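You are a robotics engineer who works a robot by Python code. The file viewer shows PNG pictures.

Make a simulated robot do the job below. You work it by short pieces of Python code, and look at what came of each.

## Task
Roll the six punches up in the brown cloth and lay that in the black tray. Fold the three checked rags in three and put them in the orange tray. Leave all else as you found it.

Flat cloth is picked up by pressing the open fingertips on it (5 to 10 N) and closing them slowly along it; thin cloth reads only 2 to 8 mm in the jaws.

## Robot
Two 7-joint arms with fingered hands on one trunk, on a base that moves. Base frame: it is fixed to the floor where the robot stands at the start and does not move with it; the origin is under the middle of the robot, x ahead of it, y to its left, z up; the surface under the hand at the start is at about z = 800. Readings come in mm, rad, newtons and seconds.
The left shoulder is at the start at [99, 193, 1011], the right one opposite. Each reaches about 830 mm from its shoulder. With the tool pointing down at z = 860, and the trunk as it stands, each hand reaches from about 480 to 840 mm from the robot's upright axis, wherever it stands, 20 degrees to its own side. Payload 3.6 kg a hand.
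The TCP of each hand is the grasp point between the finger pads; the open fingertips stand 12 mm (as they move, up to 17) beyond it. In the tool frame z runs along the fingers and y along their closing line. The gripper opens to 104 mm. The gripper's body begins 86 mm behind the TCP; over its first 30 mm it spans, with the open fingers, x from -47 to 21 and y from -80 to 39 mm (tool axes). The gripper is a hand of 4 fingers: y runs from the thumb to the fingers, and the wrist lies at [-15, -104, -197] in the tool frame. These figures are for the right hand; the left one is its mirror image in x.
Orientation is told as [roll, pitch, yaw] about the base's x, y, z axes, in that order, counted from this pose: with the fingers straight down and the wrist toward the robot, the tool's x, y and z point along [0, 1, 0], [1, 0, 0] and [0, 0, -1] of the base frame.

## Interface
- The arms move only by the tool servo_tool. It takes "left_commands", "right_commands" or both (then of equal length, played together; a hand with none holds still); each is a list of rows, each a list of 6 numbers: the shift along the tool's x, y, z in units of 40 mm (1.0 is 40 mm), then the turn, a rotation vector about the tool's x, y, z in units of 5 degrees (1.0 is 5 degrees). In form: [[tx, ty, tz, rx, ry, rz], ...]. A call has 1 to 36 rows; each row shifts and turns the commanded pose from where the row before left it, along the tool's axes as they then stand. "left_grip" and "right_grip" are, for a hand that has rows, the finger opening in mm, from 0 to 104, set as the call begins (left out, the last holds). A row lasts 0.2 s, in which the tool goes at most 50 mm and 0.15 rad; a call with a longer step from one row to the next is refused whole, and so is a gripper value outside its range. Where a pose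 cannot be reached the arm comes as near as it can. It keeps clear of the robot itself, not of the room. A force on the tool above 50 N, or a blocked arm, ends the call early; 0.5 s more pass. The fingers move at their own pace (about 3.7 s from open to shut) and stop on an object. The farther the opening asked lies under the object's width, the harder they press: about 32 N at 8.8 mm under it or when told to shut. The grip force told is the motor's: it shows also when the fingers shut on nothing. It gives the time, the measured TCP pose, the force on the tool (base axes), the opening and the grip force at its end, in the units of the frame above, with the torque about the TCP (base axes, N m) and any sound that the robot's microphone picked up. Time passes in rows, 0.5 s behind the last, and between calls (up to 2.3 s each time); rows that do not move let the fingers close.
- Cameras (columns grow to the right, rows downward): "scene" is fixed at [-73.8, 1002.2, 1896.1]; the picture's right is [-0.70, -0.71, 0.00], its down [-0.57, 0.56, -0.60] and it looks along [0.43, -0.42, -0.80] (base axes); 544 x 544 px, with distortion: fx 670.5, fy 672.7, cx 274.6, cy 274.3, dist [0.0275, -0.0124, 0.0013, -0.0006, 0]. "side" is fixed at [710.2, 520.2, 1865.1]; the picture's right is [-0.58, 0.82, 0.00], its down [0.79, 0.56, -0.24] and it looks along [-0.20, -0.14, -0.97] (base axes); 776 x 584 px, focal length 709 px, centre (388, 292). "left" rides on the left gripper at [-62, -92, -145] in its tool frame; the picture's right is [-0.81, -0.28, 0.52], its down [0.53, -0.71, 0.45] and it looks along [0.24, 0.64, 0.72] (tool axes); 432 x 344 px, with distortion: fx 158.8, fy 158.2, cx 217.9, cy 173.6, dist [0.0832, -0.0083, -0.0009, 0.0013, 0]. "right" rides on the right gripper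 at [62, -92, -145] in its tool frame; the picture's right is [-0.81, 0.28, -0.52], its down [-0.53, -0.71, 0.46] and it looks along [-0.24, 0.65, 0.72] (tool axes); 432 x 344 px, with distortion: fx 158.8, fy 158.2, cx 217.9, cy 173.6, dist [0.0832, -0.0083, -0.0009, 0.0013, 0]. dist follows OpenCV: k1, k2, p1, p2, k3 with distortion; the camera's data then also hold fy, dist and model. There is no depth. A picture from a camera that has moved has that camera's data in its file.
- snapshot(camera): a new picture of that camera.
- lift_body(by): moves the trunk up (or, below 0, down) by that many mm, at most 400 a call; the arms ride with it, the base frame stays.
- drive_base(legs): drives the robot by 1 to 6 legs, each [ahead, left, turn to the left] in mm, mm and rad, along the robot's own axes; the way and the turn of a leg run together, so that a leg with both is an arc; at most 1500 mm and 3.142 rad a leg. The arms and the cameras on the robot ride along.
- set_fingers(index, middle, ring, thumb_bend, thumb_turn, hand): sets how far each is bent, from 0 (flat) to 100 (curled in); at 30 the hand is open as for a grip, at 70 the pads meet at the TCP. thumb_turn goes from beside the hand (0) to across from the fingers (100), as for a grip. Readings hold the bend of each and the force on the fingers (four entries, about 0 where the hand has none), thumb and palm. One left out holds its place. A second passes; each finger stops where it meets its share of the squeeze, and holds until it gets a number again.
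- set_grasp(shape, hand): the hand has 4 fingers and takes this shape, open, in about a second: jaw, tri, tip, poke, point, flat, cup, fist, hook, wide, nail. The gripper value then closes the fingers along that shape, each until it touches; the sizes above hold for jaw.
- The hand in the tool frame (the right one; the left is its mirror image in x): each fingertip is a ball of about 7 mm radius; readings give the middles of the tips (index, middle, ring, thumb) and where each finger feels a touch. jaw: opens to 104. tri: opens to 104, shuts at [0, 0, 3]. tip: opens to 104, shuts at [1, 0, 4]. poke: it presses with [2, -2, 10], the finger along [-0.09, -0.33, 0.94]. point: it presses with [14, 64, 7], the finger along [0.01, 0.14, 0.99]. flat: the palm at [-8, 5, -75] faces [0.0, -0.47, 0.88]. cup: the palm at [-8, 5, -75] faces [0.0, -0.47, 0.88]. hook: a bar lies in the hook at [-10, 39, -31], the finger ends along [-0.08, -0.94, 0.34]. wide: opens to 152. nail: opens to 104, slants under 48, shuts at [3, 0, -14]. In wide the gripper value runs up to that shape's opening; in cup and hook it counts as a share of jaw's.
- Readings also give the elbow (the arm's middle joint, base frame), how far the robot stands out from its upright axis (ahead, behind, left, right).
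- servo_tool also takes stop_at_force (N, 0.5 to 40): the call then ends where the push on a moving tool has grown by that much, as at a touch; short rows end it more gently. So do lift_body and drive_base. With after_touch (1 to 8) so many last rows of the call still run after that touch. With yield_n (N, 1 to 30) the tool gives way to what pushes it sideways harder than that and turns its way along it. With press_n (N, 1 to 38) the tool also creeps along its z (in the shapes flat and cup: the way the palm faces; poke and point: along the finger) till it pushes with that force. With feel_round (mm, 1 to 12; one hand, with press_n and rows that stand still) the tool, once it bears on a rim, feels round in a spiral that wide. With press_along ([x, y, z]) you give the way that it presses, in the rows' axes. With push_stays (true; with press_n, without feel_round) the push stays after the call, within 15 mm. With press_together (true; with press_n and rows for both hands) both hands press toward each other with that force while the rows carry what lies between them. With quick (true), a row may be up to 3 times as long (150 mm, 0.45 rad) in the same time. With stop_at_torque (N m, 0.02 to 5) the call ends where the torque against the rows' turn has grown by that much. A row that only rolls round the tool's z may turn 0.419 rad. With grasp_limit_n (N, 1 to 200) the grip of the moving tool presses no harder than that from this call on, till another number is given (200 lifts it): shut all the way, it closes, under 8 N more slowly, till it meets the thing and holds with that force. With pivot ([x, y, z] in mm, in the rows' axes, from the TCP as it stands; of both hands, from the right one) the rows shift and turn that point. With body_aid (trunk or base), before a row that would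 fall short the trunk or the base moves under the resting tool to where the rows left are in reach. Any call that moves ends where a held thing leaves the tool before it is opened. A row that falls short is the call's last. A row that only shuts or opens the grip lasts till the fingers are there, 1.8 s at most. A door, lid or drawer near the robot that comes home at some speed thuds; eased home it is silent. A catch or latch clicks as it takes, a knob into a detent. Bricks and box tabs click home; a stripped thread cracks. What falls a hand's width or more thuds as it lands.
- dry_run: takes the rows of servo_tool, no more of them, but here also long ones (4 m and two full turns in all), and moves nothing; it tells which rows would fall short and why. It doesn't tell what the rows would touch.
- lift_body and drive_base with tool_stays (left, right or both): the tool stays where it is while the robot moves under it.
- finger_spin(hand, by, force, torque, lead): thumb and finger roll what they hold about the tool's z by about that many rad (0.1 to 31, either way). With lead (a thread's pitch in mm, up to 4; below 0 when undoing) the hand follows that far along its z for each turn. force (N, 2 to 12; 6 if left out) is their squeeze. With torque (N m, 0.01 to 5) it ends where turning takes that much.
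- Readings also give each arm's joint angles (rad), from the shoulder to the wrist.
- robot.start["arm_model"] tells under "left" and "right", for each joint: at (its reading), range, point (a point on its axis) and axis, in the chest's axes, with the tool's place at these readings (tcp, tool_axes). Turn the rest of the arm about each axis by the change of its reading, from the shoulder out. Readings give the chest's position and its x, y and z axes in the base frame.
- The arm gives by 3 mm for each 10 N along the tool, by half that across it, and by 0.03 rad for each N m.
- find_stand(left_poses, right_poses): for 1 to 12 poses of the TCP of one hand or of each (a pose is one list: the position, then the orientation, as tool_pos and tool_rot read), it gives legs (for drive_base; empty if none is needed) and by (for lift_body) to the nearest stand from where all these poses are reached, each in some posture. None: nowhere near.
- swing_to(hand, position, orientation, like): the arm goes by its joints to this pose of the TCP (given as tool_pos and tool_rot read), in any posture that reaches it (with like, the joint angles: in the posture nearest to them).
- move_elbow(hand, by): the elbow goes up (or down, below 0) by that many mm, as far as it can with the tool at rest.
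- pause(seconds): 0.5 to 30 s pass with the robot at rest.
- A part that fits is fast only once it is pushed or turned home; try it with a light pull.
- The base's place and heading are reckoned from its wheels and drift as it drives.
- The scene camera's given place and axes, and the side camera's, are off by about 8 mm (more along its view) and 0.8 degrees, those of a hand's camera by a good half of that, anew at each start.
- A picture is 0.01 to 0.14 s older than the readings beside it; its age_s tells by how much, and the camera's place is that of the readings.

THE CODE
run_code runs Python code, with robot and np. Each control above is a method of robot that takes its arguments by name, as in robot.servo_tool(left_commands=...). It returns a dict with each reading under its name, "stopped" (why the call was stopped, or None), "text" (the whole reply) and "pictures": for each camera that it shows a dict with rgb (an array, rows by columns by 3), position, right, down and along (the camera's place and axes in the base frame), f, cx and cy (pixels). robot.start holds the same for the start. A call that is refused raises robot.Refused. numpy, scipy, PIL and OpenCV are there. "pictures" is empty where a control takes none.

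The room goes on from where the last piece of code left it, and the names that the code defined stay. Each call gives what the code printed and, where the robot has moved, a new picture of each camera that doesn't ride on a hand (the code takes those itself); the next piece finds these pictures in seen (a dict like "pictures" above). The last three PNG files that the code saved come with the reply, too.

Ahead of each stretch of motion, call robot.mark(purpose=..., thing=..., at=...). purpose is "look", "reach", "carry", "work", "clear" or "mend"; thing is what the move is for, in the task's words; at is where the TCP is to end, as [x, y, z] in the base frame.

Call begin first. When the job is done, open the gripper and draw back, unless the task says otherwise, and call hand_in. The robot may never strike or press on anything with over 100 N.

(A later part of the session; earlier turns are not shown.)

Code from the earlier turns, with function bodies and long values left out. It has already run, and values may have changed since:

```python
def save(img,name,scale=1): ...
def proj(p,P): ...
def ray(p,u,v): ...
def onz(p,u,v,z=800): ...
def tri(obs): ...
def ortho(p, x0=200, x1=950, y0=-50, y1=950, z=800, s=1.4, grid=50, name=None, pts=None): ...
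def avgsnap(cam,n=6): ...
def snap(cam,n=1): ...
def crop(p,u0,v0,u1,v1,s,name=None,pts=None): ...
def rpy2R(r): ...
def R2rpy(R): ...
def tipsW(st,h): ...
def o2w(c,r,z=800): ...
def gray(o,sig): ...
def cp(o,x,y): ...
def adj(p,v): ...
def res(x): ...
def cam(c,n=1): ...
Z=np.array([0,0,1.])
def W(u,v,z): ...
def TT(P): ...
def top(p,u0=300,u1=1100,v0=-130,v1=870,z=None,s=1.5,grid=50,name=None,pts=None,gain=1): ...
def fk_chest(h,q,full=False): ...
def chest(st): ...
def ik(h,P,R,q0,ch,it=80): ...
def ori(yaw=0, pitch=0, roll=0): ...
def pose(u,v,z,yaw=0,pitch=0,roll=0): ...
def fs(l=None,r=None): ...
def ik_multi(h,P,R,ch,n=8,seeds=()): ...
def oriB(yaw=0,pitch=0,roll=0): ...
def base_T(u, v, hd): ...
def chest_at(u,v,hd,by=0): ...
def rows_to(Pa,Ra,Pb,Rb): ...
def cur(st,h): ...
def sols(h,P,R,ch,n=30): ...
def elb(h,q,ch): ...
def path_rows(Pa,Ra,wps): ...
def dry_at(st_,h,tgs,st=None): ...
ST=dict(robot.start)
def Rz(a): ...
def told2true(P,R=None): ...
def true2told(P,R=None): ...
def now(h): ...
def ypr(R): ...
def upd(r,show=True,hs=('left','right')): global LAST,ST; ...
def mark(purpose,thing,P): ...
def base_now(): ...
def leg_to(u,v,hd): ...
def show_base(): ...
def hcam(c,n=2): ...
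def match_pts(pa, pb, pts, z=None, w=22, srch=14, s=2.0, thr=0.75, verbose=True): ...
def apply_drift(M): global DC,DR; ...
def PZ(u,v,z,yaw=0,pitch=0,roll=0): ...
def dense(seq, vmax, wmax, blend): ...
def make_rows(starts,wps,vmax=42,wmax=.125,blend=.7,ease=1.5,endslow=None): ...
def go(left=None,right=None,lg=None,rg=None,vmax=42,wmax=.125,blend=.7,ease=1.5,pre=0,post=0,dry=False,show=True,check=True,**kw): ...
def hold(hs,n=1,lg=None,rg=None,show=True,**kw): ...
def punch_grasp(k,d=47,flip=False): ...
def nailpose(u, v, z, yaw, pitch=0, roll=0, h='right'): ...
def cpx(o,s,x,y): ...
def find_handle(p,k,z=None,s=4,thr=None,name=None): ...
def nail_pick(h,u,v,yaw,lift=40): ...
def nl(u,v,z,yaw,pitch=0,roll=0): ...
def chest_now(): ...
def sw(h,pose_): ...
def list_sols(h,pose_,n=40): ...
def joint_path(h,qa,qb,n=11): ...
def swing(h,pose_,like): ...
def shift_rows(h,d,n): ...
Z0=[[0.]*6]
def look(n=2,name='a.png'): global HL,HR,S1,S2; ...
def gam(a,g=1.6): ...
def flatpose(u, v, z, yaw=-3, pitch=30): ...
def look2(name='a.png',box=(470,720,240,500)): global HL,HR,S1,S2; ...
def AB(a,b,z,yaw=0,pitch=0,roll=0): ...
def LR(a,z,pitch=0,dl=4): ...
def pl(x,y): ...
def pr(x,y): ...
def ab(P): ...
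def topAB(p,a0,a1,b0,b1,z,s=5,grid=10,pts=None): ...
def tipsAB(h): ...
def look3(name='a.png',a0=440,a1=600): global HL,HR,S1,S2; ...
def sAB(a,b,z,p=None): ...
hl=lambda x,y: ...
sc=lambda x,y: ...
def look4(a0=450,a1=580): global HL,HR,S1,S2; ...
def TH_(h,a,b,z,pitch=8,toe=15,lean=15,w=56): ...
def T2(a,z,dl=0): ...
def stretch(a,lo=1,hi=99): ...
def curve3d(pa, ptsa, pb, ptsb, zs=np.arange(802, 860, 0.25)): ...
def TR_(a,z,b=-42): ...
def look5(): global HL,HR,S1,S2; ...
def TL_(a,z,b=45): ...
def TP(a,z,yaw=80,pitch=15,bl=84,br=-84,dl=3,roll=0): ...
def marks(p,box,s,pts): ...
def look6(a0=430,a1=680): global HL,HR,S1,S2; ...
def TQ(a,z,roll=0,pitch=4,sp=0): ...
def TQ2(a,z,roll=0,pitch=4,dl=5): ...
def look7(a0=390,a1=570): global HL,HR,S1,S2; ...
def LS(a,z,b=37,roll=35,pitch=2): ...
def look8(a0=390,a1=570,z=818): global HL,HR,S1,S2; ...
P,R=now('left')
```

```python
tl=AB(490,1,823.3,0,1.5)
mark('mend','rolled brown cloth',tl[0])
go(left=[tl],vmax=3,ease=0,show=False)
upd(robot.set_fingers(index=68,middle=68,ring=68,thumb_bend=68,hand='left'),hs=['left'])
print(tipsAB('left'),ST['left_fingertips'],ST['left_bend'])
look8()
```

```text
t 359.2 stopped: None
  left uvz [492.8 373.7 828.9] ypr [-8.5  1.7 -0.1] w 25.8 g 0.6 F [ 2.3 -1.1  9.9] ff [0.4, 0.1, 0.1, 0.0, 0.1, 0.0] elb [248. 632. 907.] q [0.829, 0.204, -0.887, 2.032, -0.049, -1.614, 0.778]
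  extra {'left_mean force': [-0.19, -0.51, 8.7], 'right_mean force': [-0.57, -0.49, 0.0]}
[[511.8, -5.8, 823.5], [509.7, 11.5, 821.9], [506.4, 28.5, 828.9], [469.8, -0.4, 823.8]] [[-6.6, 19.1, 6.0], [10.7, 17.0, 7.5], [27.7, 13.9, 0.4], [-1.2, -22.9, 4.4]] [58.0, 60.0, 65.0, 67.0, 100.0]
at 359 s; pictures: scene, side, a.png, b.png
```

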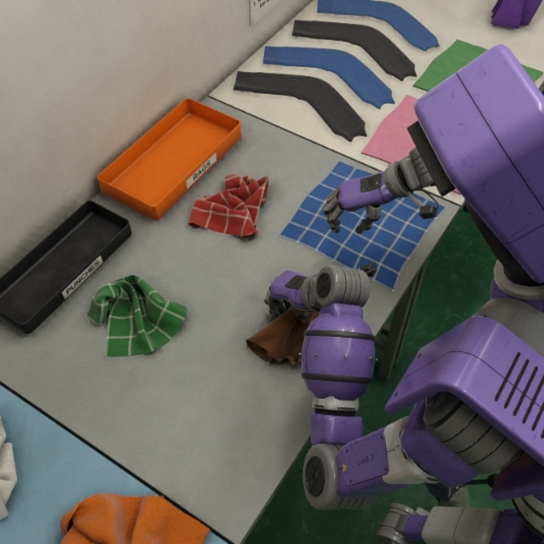

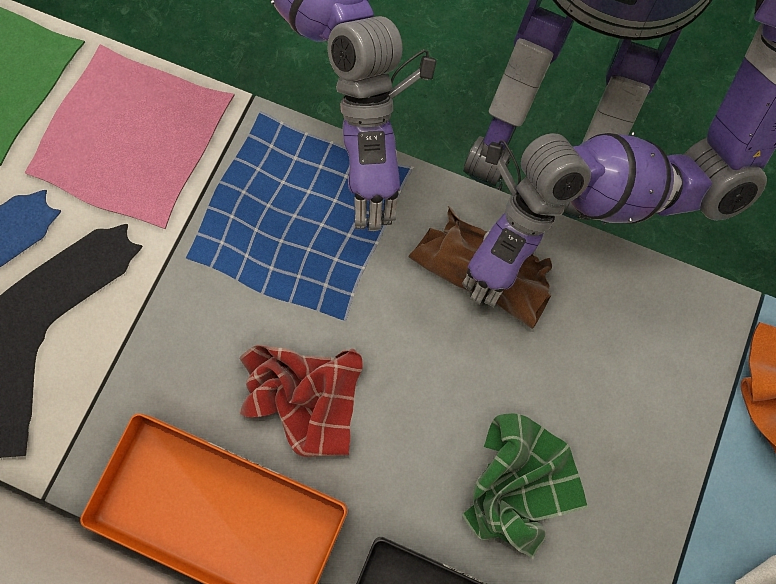

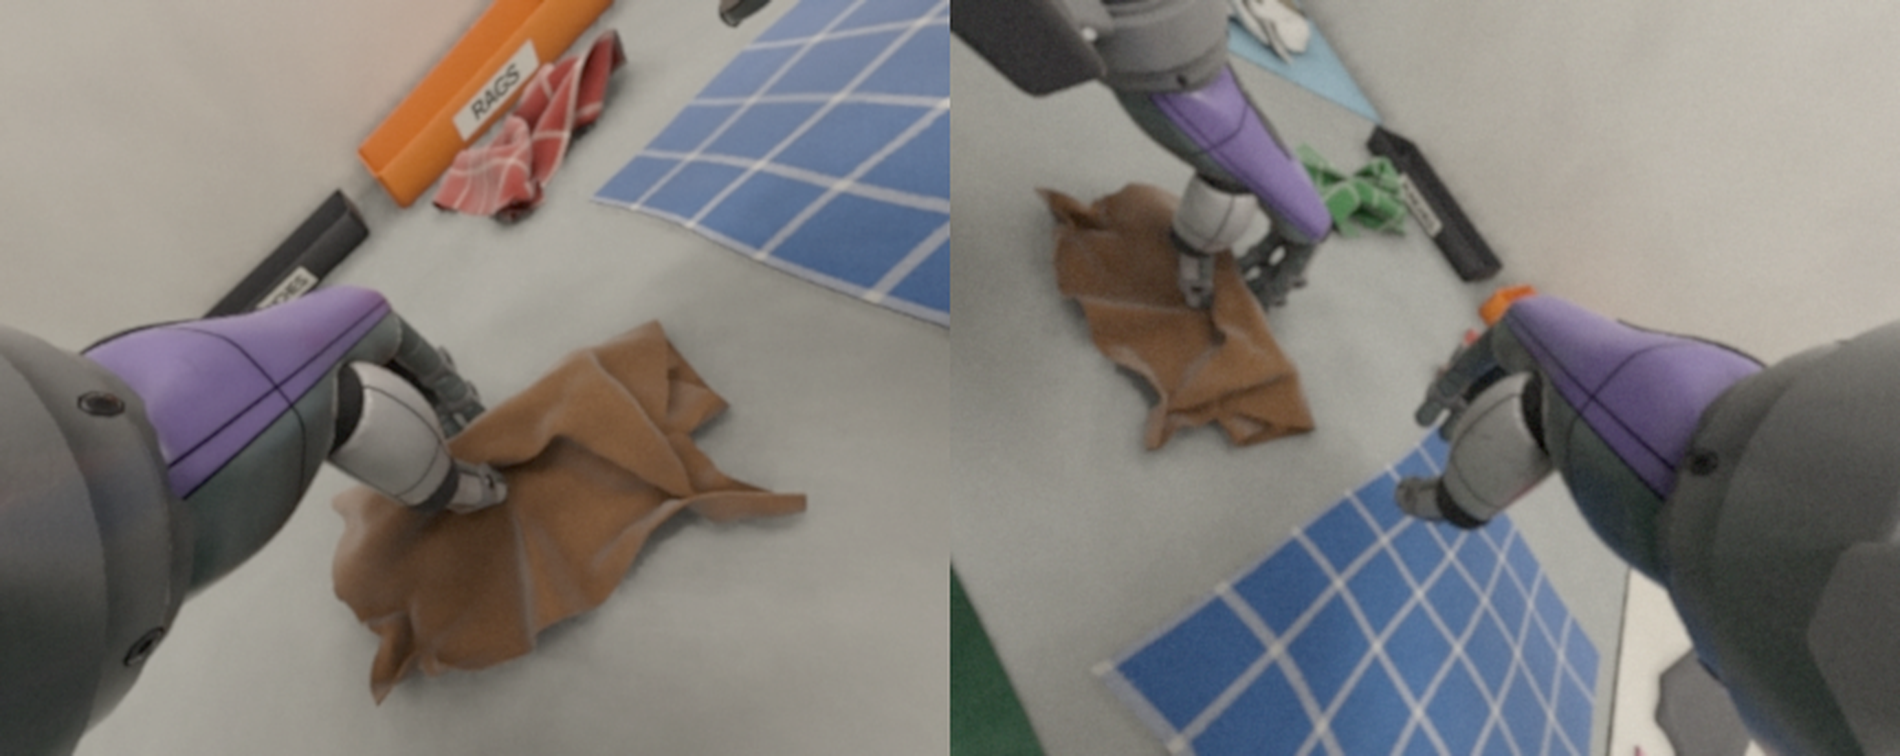

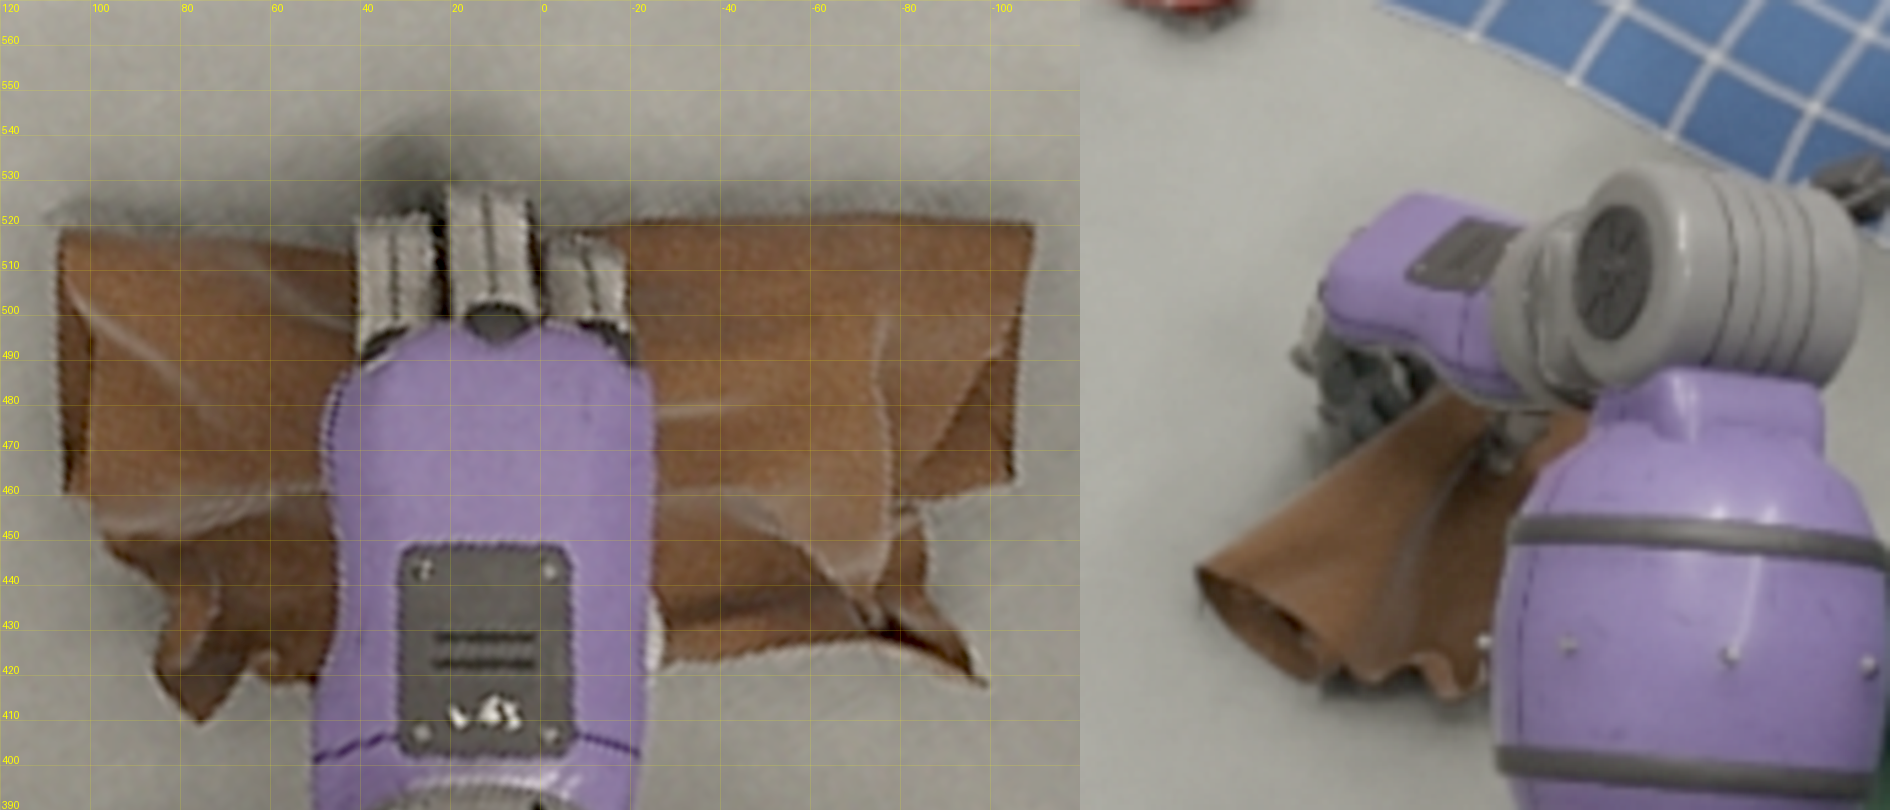

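```python
P,R=now('left')
mark('carry','rolled brown cloth',P+Z*16)
upd(robot.servo_tool(left_commands=shift_rows('left',Z*10,5)+Z0*2),hs=['left'])
print(tipsAB('left'),ST['left_fingertips'],ST['left_bend'])
look8()
```

```text
t 360.8 stopped: None
  left uvz [491.5 373.9 834.7] ypr [-8.4  1.4 -0. ] w 18.1 g 0.1 F [ 0.2 -0.6  3.4] ff [0.0, 0.0, 0.0, 0.0, 0.1, 0.0] elb [250. 630. 908.] q [0.836, 0.197, -0.881, 2.046, -0.044, -1.641, 0.773]
  extra {'left_mean force': [0.1, -0.71, 2.42], 'right_mean force': [-0.57, -0.48, 0.01], "left joints allow a turn about the tool's z of": [4.189, -1.047]}
[[505.5, -4.5, 829.8], [504.5, 12.0, 829.1], [501.4, 27.8, 835.3], [473.9, -1.6, 829.0]] [[-5.4, 14.2, 5.2], [11.1, 13.2, 5.9], [26.9, 10.2, -0.4], [-2.5, -17.4, 5.3]] [63.0, 63.0, 68.0, 67.0, 100.0]
at 361 s; pictures: scene, side, a.png, b.png
```

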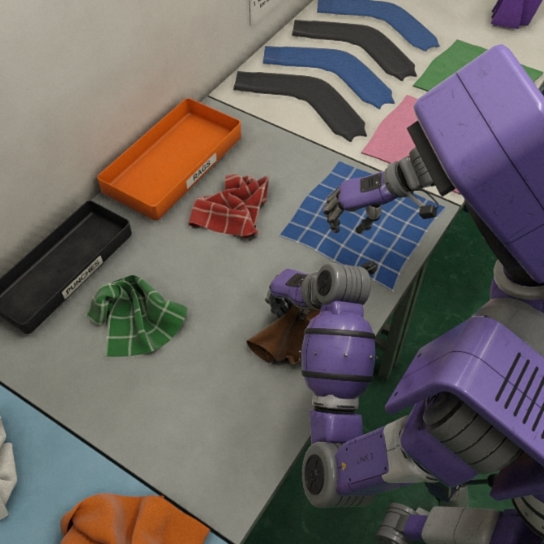

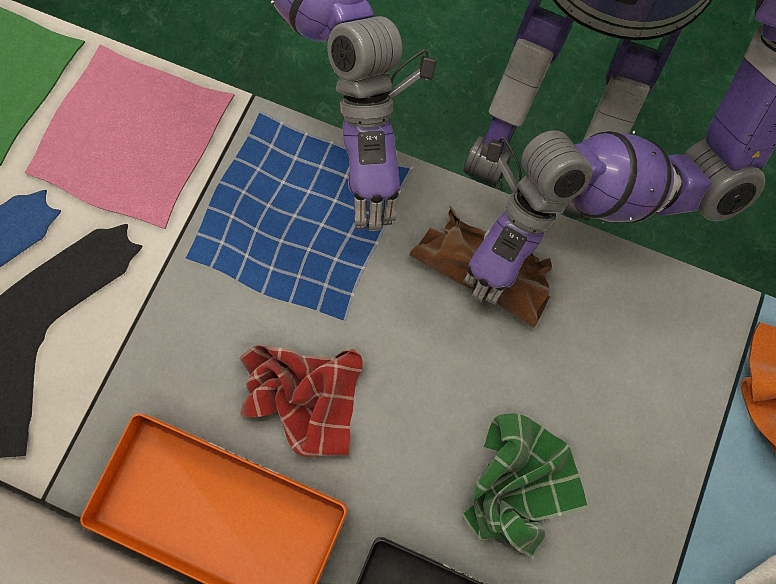

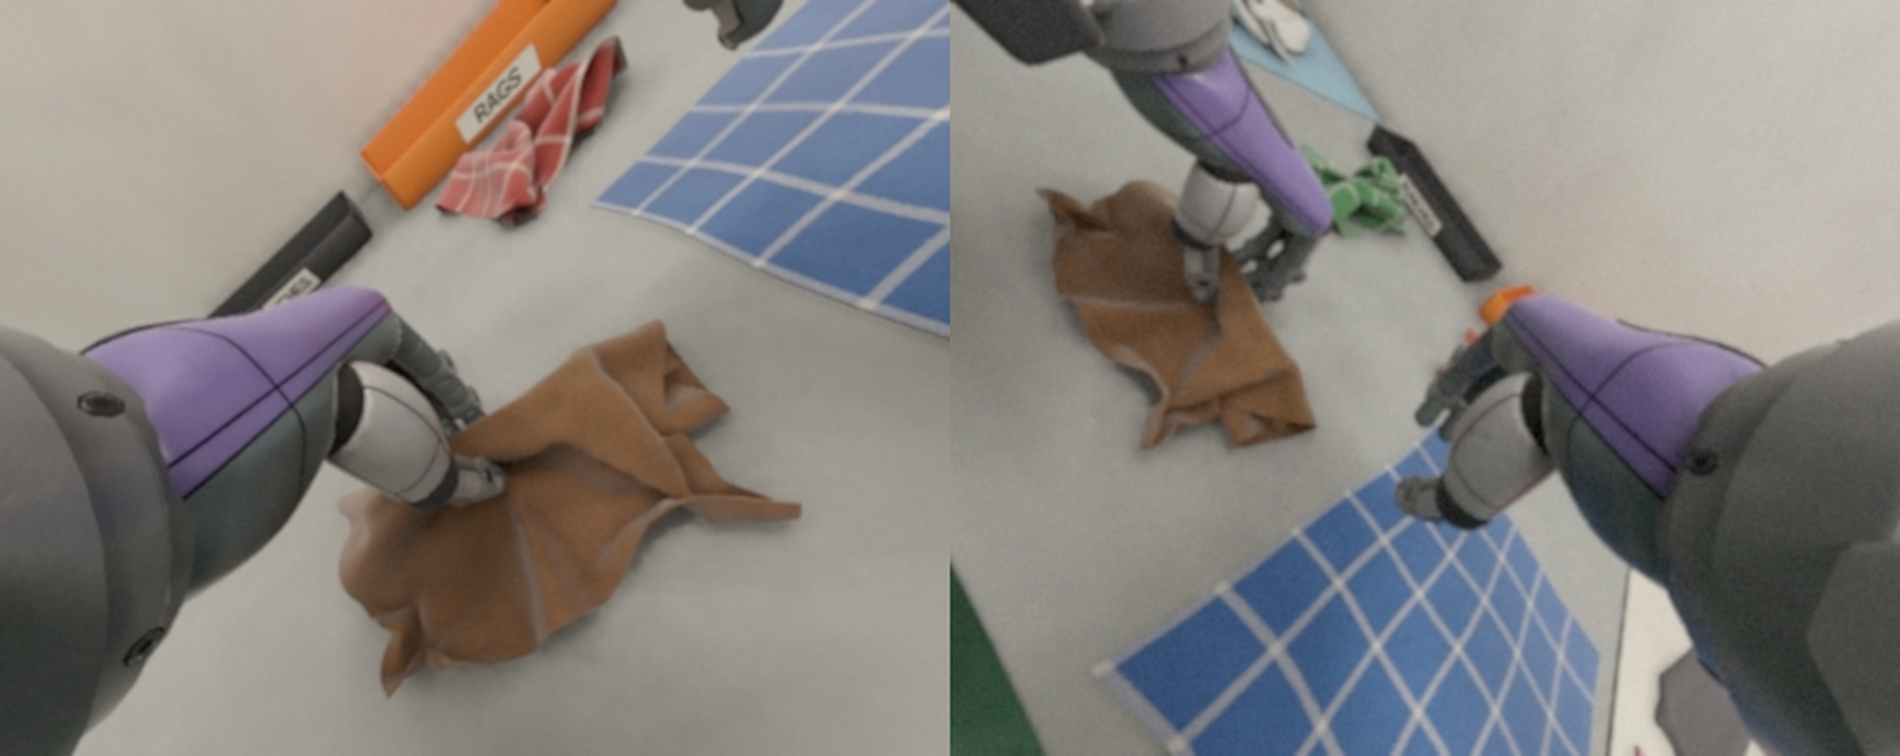

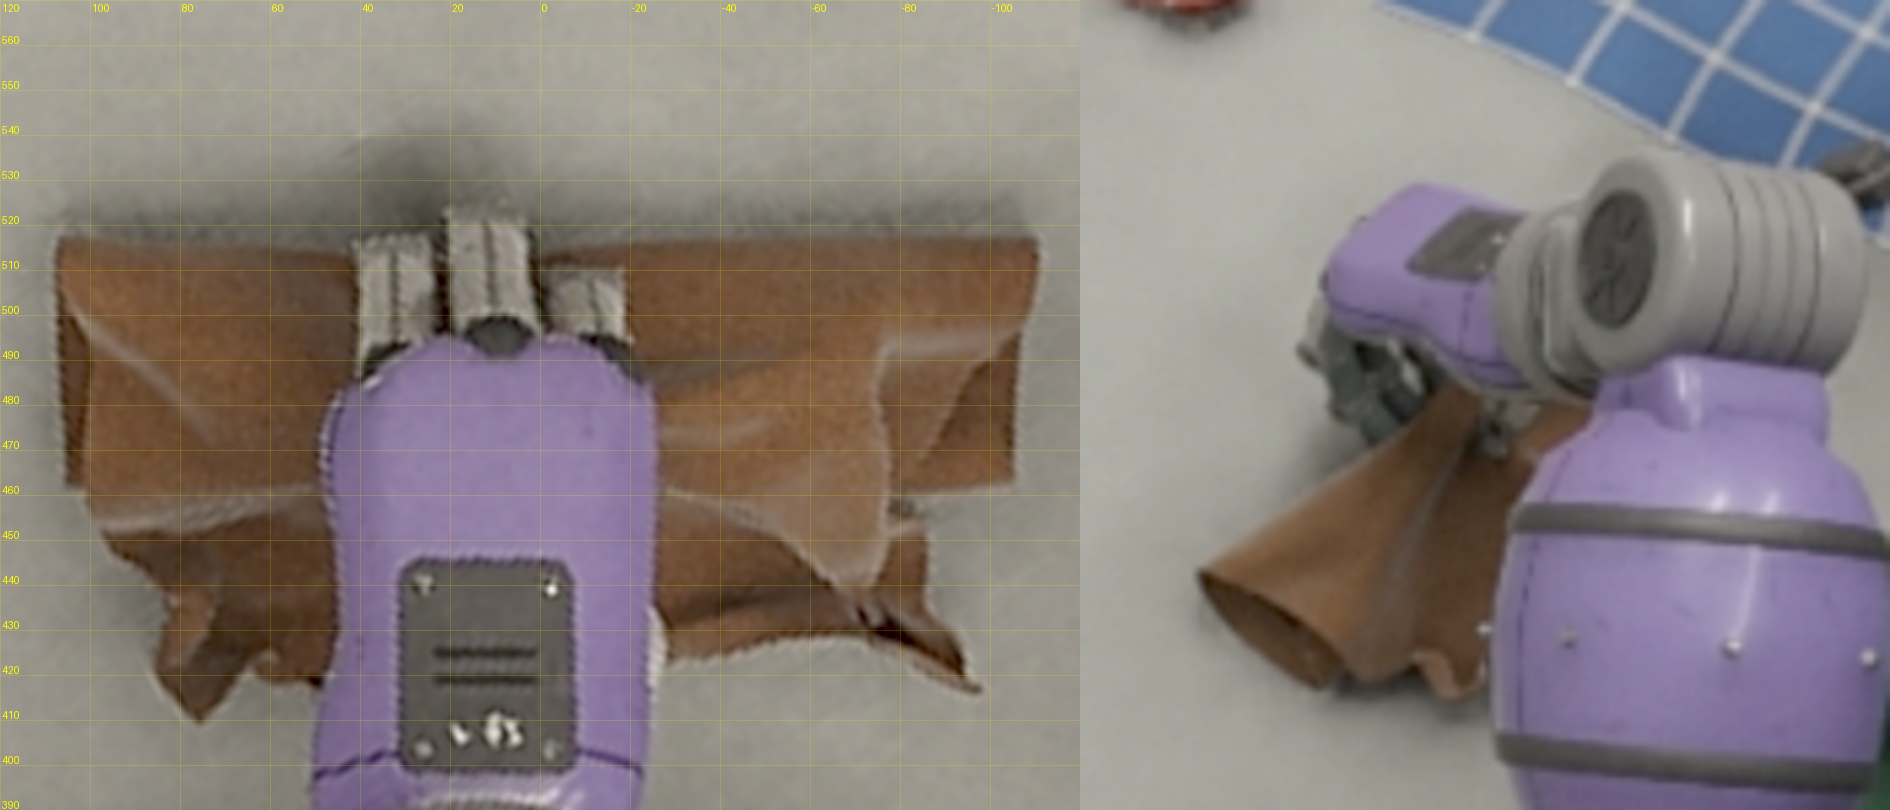

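```python
upd(robot.set_fingers(index=74,middle=74,ring=72,thumb_bend=76,hand='left'),hs=['left'])
print(tipsAB('left'),ST['left_fingertips'],ST['left_bend'])
P,R=now('left')
mark('carry','rolled brown cloth',P+Z*16)
upd(robot.servo_tool(left_commands=shift_rows('left',Z*18,7)+Z0*2),hs=['left'])
print(tipsAB('left'),ST['left_fingertips'],ST['left_bend'])
look8()
```

```text
t 362.3 stopped: None
  left uvz [491.4 374.1 836.4] ypr [-8.4  1.5 -0.1] w 1.5 g 0.0 F [-0.6  0.4  6.5] ff [0.1, 0.1, 0.0, 0.0, 0.0, 0.0] elb [250. 630. 908.] q [0.838, 0.197, -0.881, 2.049, -0.042, -1.644, 0.771]
  extra {'left_mean force': [-0.64, -0.26, 5.74], 'right_mean force': [-0.58, -0.49, 0.0]}
[[498.0, -6.3, 834.1], [495.2, 11.4, 836.1], [493.4, 27.8, 839.4], [482.2, -2.1, 834.2]] [[-7.4, 6.8, 2.5], [10.3, 4.1, 0.4], [26.7, 2.4, -3.0], [-3.2, -9.0, 2.0]] [71.0, 72.0, 72.0, 69.0, 100.0]
t 364.4 stopped: None
  left uvz [491.3 374.3 850.2] ypr [-8.4  1.3 -0. ] w 0.6 g 0.0 F [-0.9 -0.2 -3.7] ff [0.0, 0.1, 0.1, 0.0, 0.0, 0.1] elb [256. 626. 910.] q [0.857, 0.185, -0.869, 2.073, -0.03, -1.693, 0.759]
  extra {'left_mean force': [-0.81, -0.35, -3.5], 'right_mean force': [-0.53, -0.47, -0.05], "left joints allow a turn about the tool's z of": [4.189, -1.047]}
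[[498.5, -6.5, 849.0], [491.8, 12.8, 852.2], [493.2, 27.9, 853.3], [483.3, -1.4, 846.7]] [[-7.7, 7.5, 1.4], [11.6, 0.9, -2.0], [26.7, 2.4, -3.0], [-2.6, -7.7, 3.3]] [71.0, 73.0, 72.0, 70.0, 100.0]
at 365 s; pictures: scene, side, a.png, b.png
```

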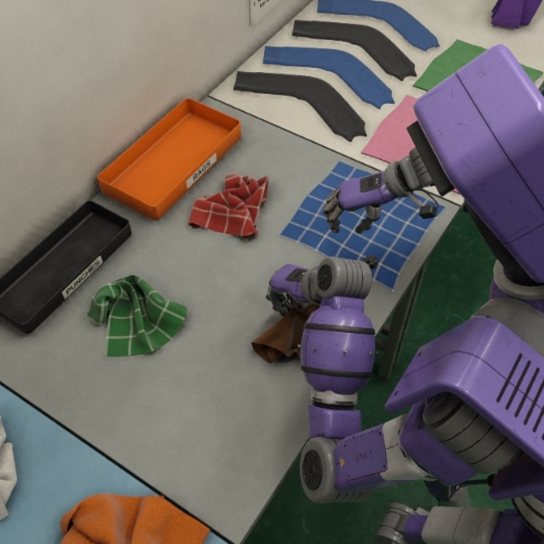

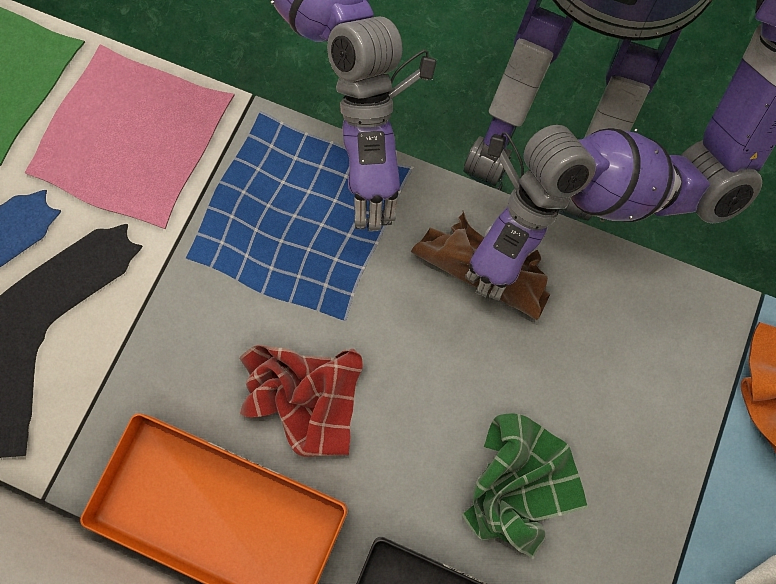

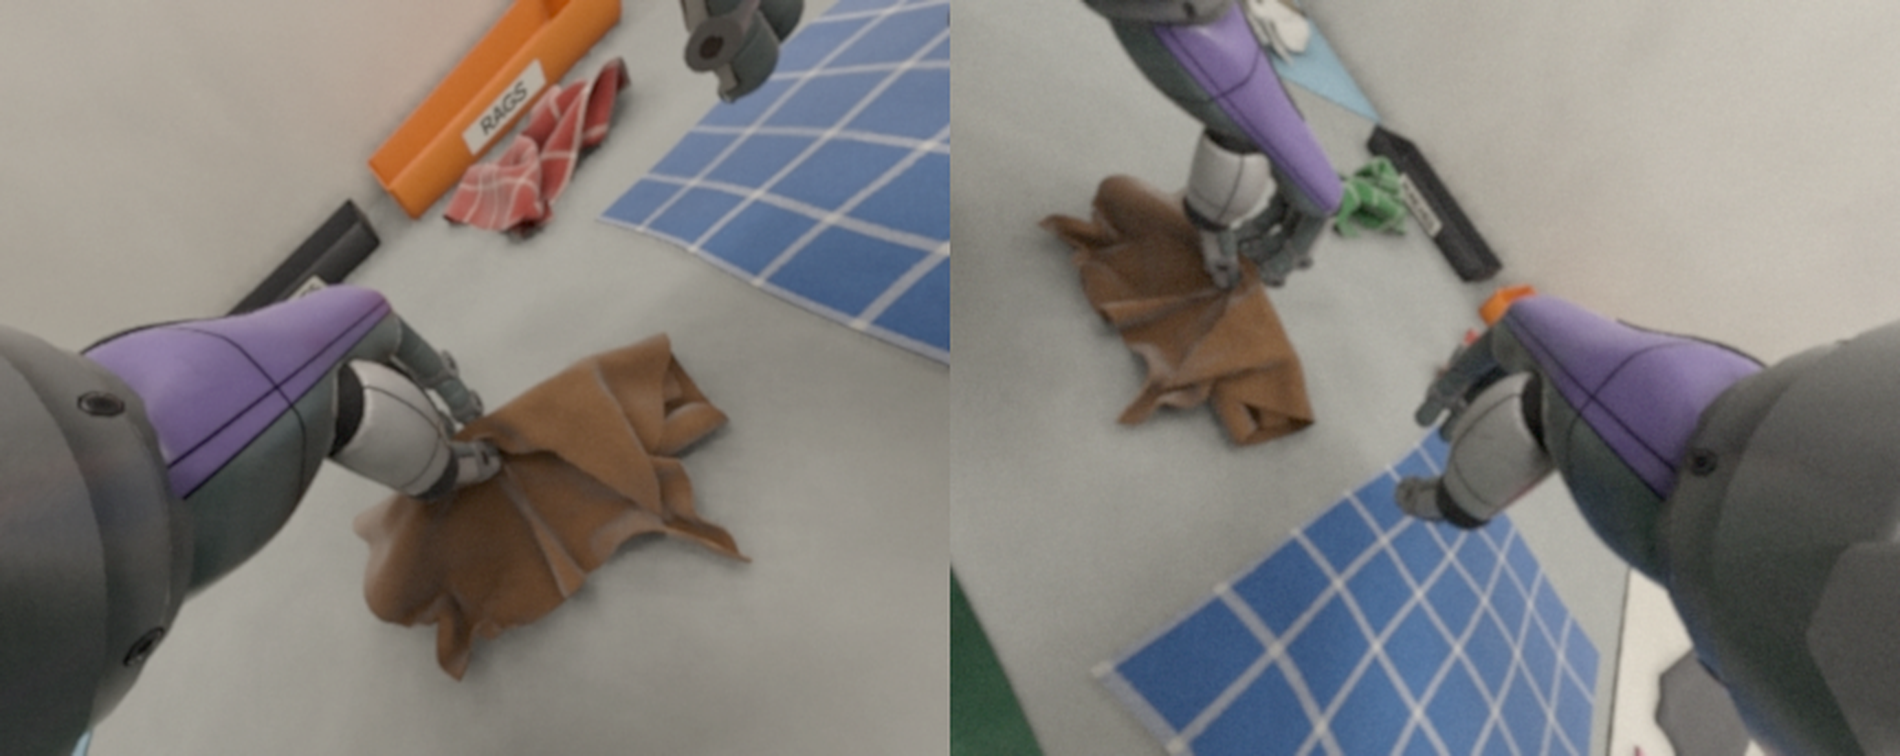

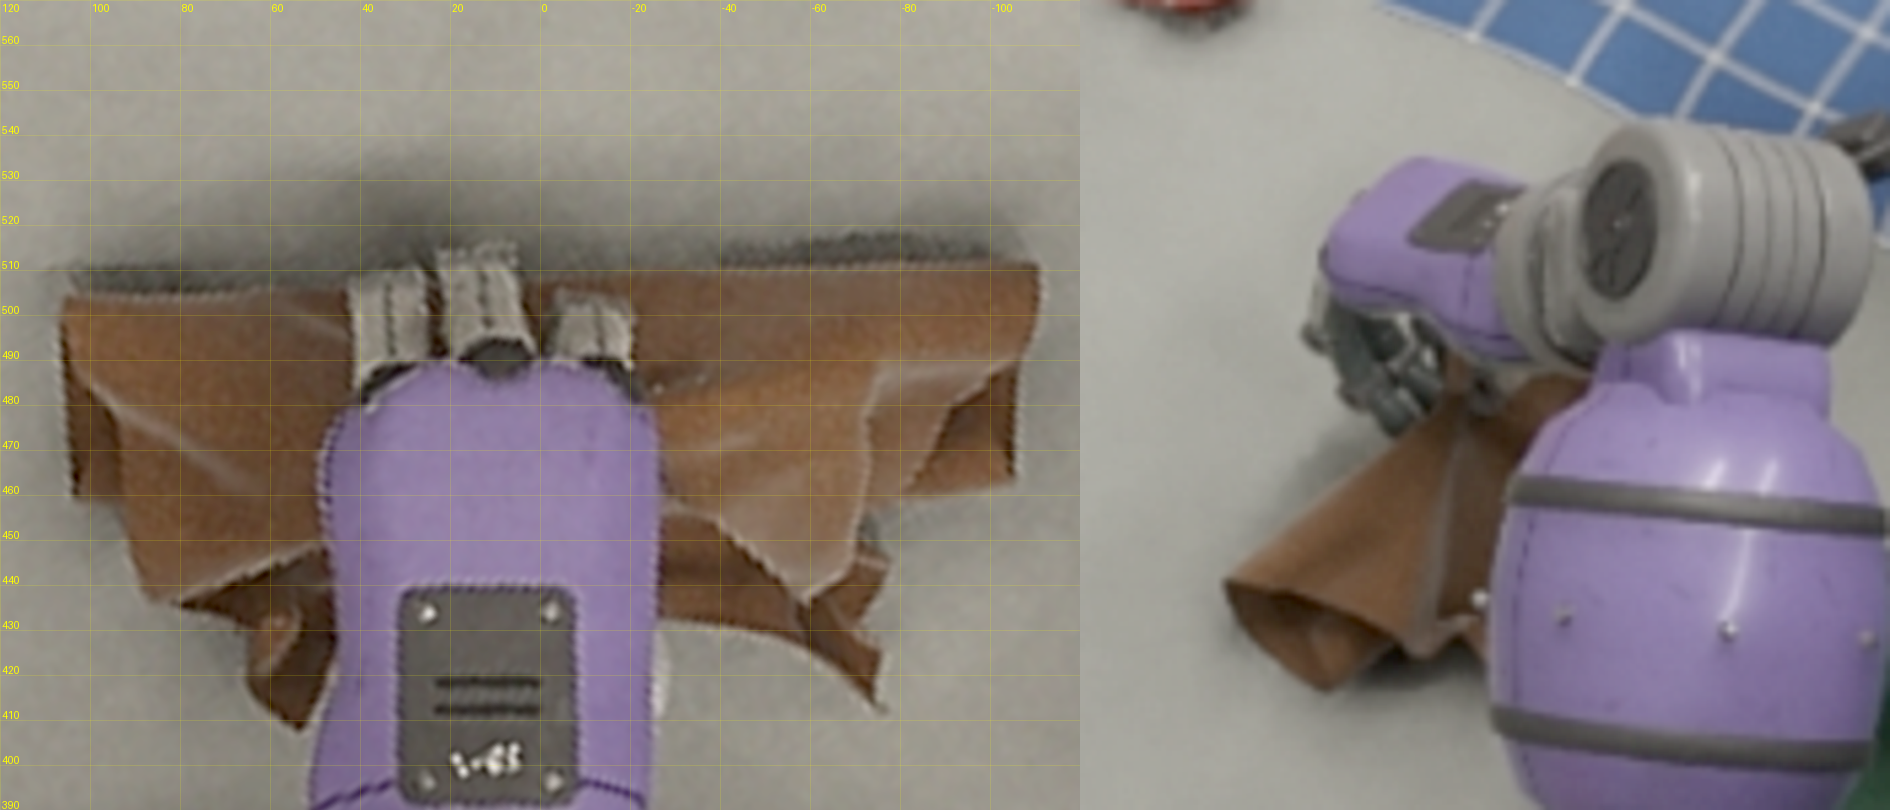

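```python
upd(robot.servo_tool(left_commands=shift_rows('left',Z*7,4)+Z0*3),hs=['left'])
print(tipsAB('left'),ST['left_fingertips'],ST['left_bend'],ST['left_wrist_torque'])
look8()
```

```text
t 366.0 stopped: None
  left uvz [491.4 374.3 856.1] ypr [-8.4  1.3 -0. ] w 0.6 g 0.1 F [-1.  -0.4 -5.2] ff [0.0, 0.0, 0.0, 0.0, 0.0, 0.0] elb [259. 625. 911.] q [0.866, 0.18, -0.864, 2.084, -0.026, -1.712, 0.754]
  extra {'left_mean force': [-0.81, -0.46, -5.21], 'right_mean force': [-0.54, -0.49, -0.06], "left joints allow a turn about the tool's z of": [4.189, -1.047]}
[[498.6, -6.4, 854.9], [491.9, 12.9, 858.1], [493.3, 28.0, 859.2], [483.4, -1.3, 852.6]] [[-7.7, 7.5, 1.4], [11.6, 0.9, -2.0], [26.7, 2.4, -3.0], [-2.6, -7.7, 3.3]] [71.0, 73.0, 72.0, 70.0, 100.0] [0.11, -0.08, 0.03]
at 366 s; pictures: scene, side, a.png, b.png
```

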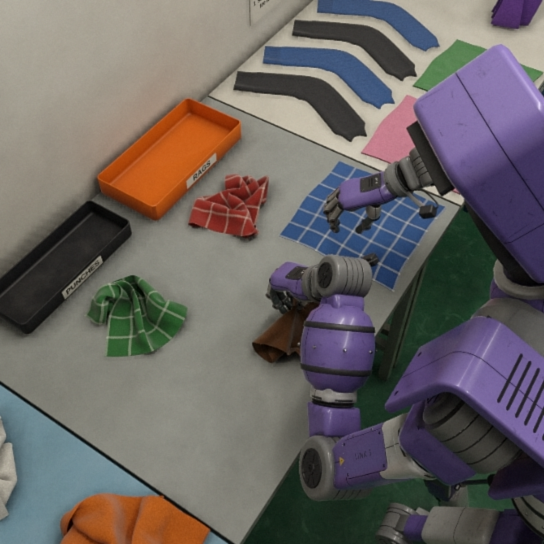

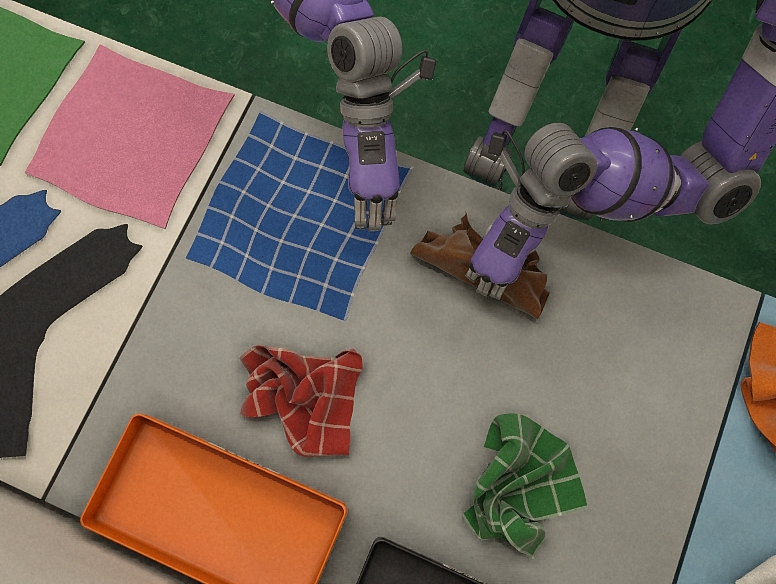

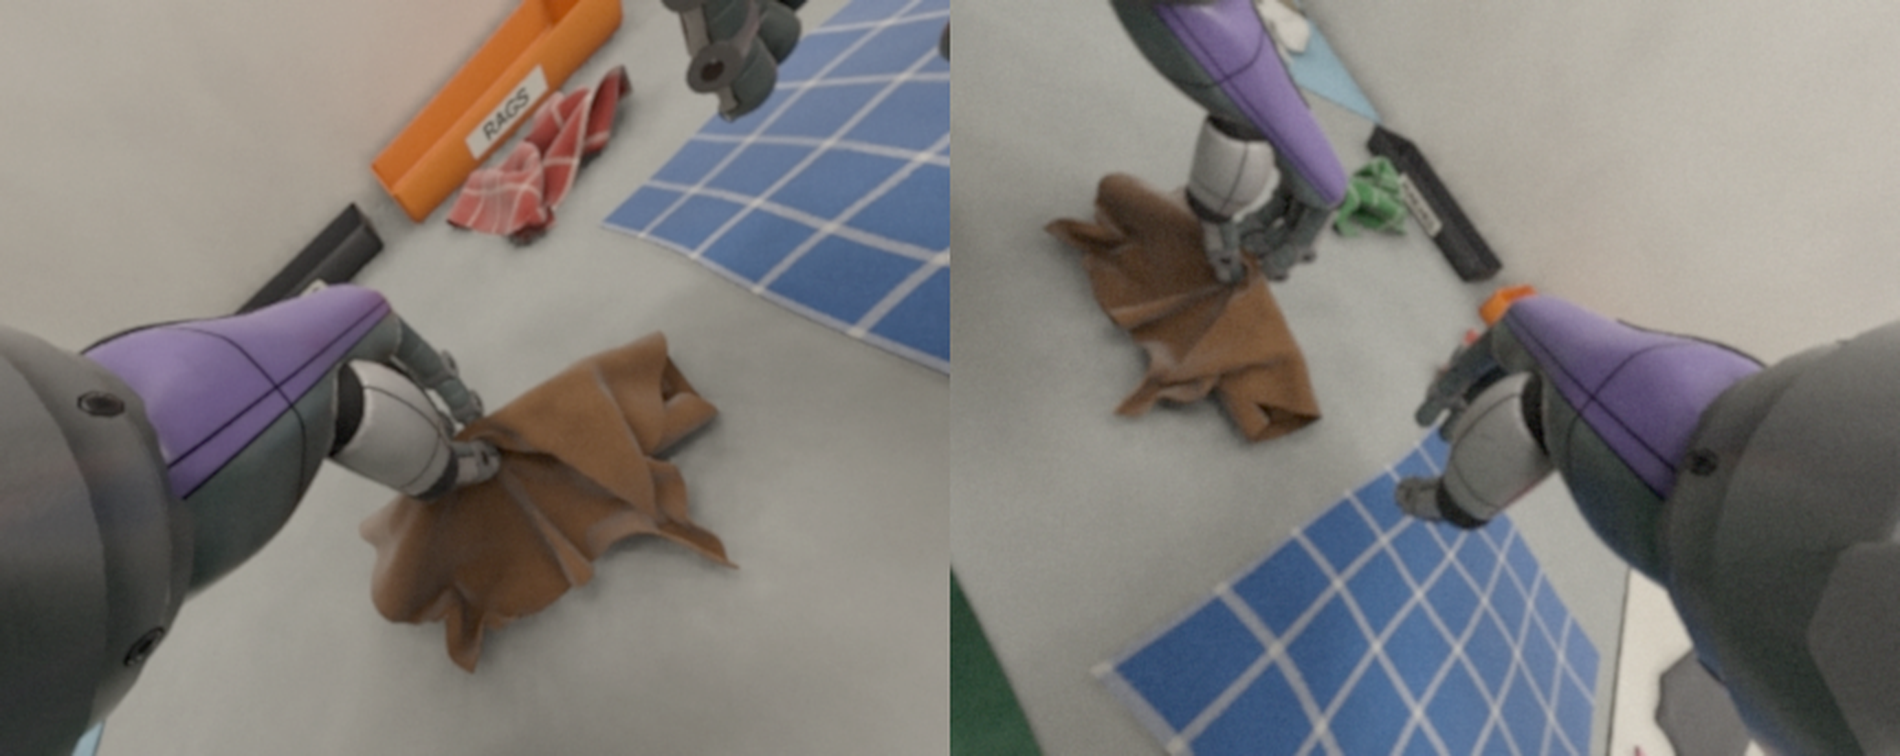

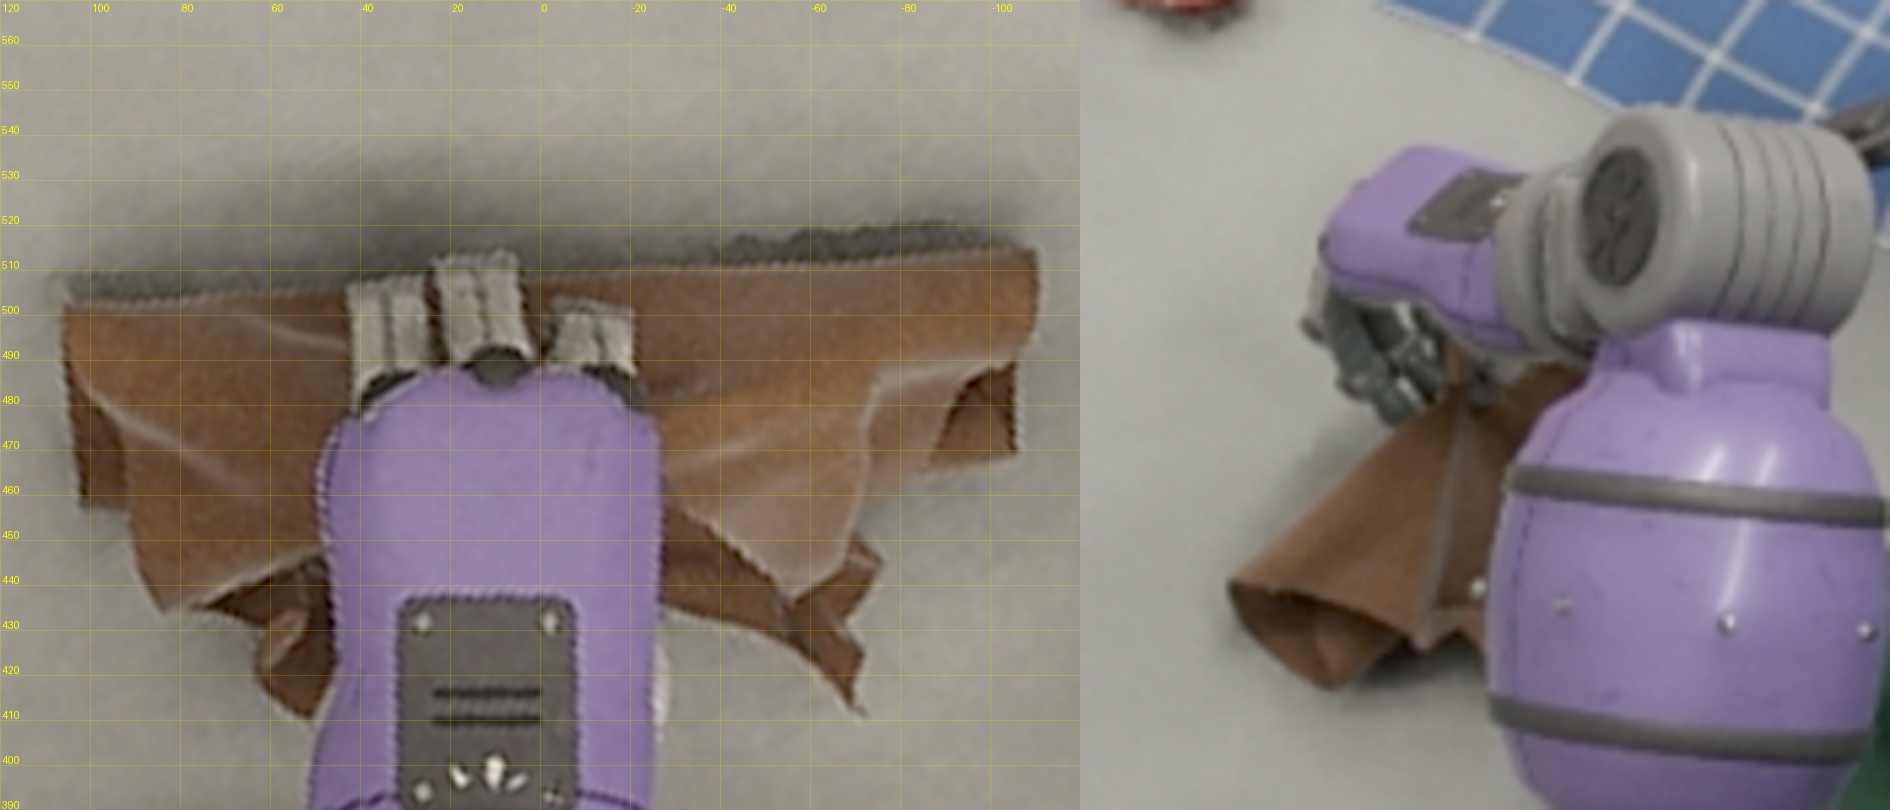

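```python
import inspect
look8()
```

```text
at 366 s; pictures: a.png, b.png
```

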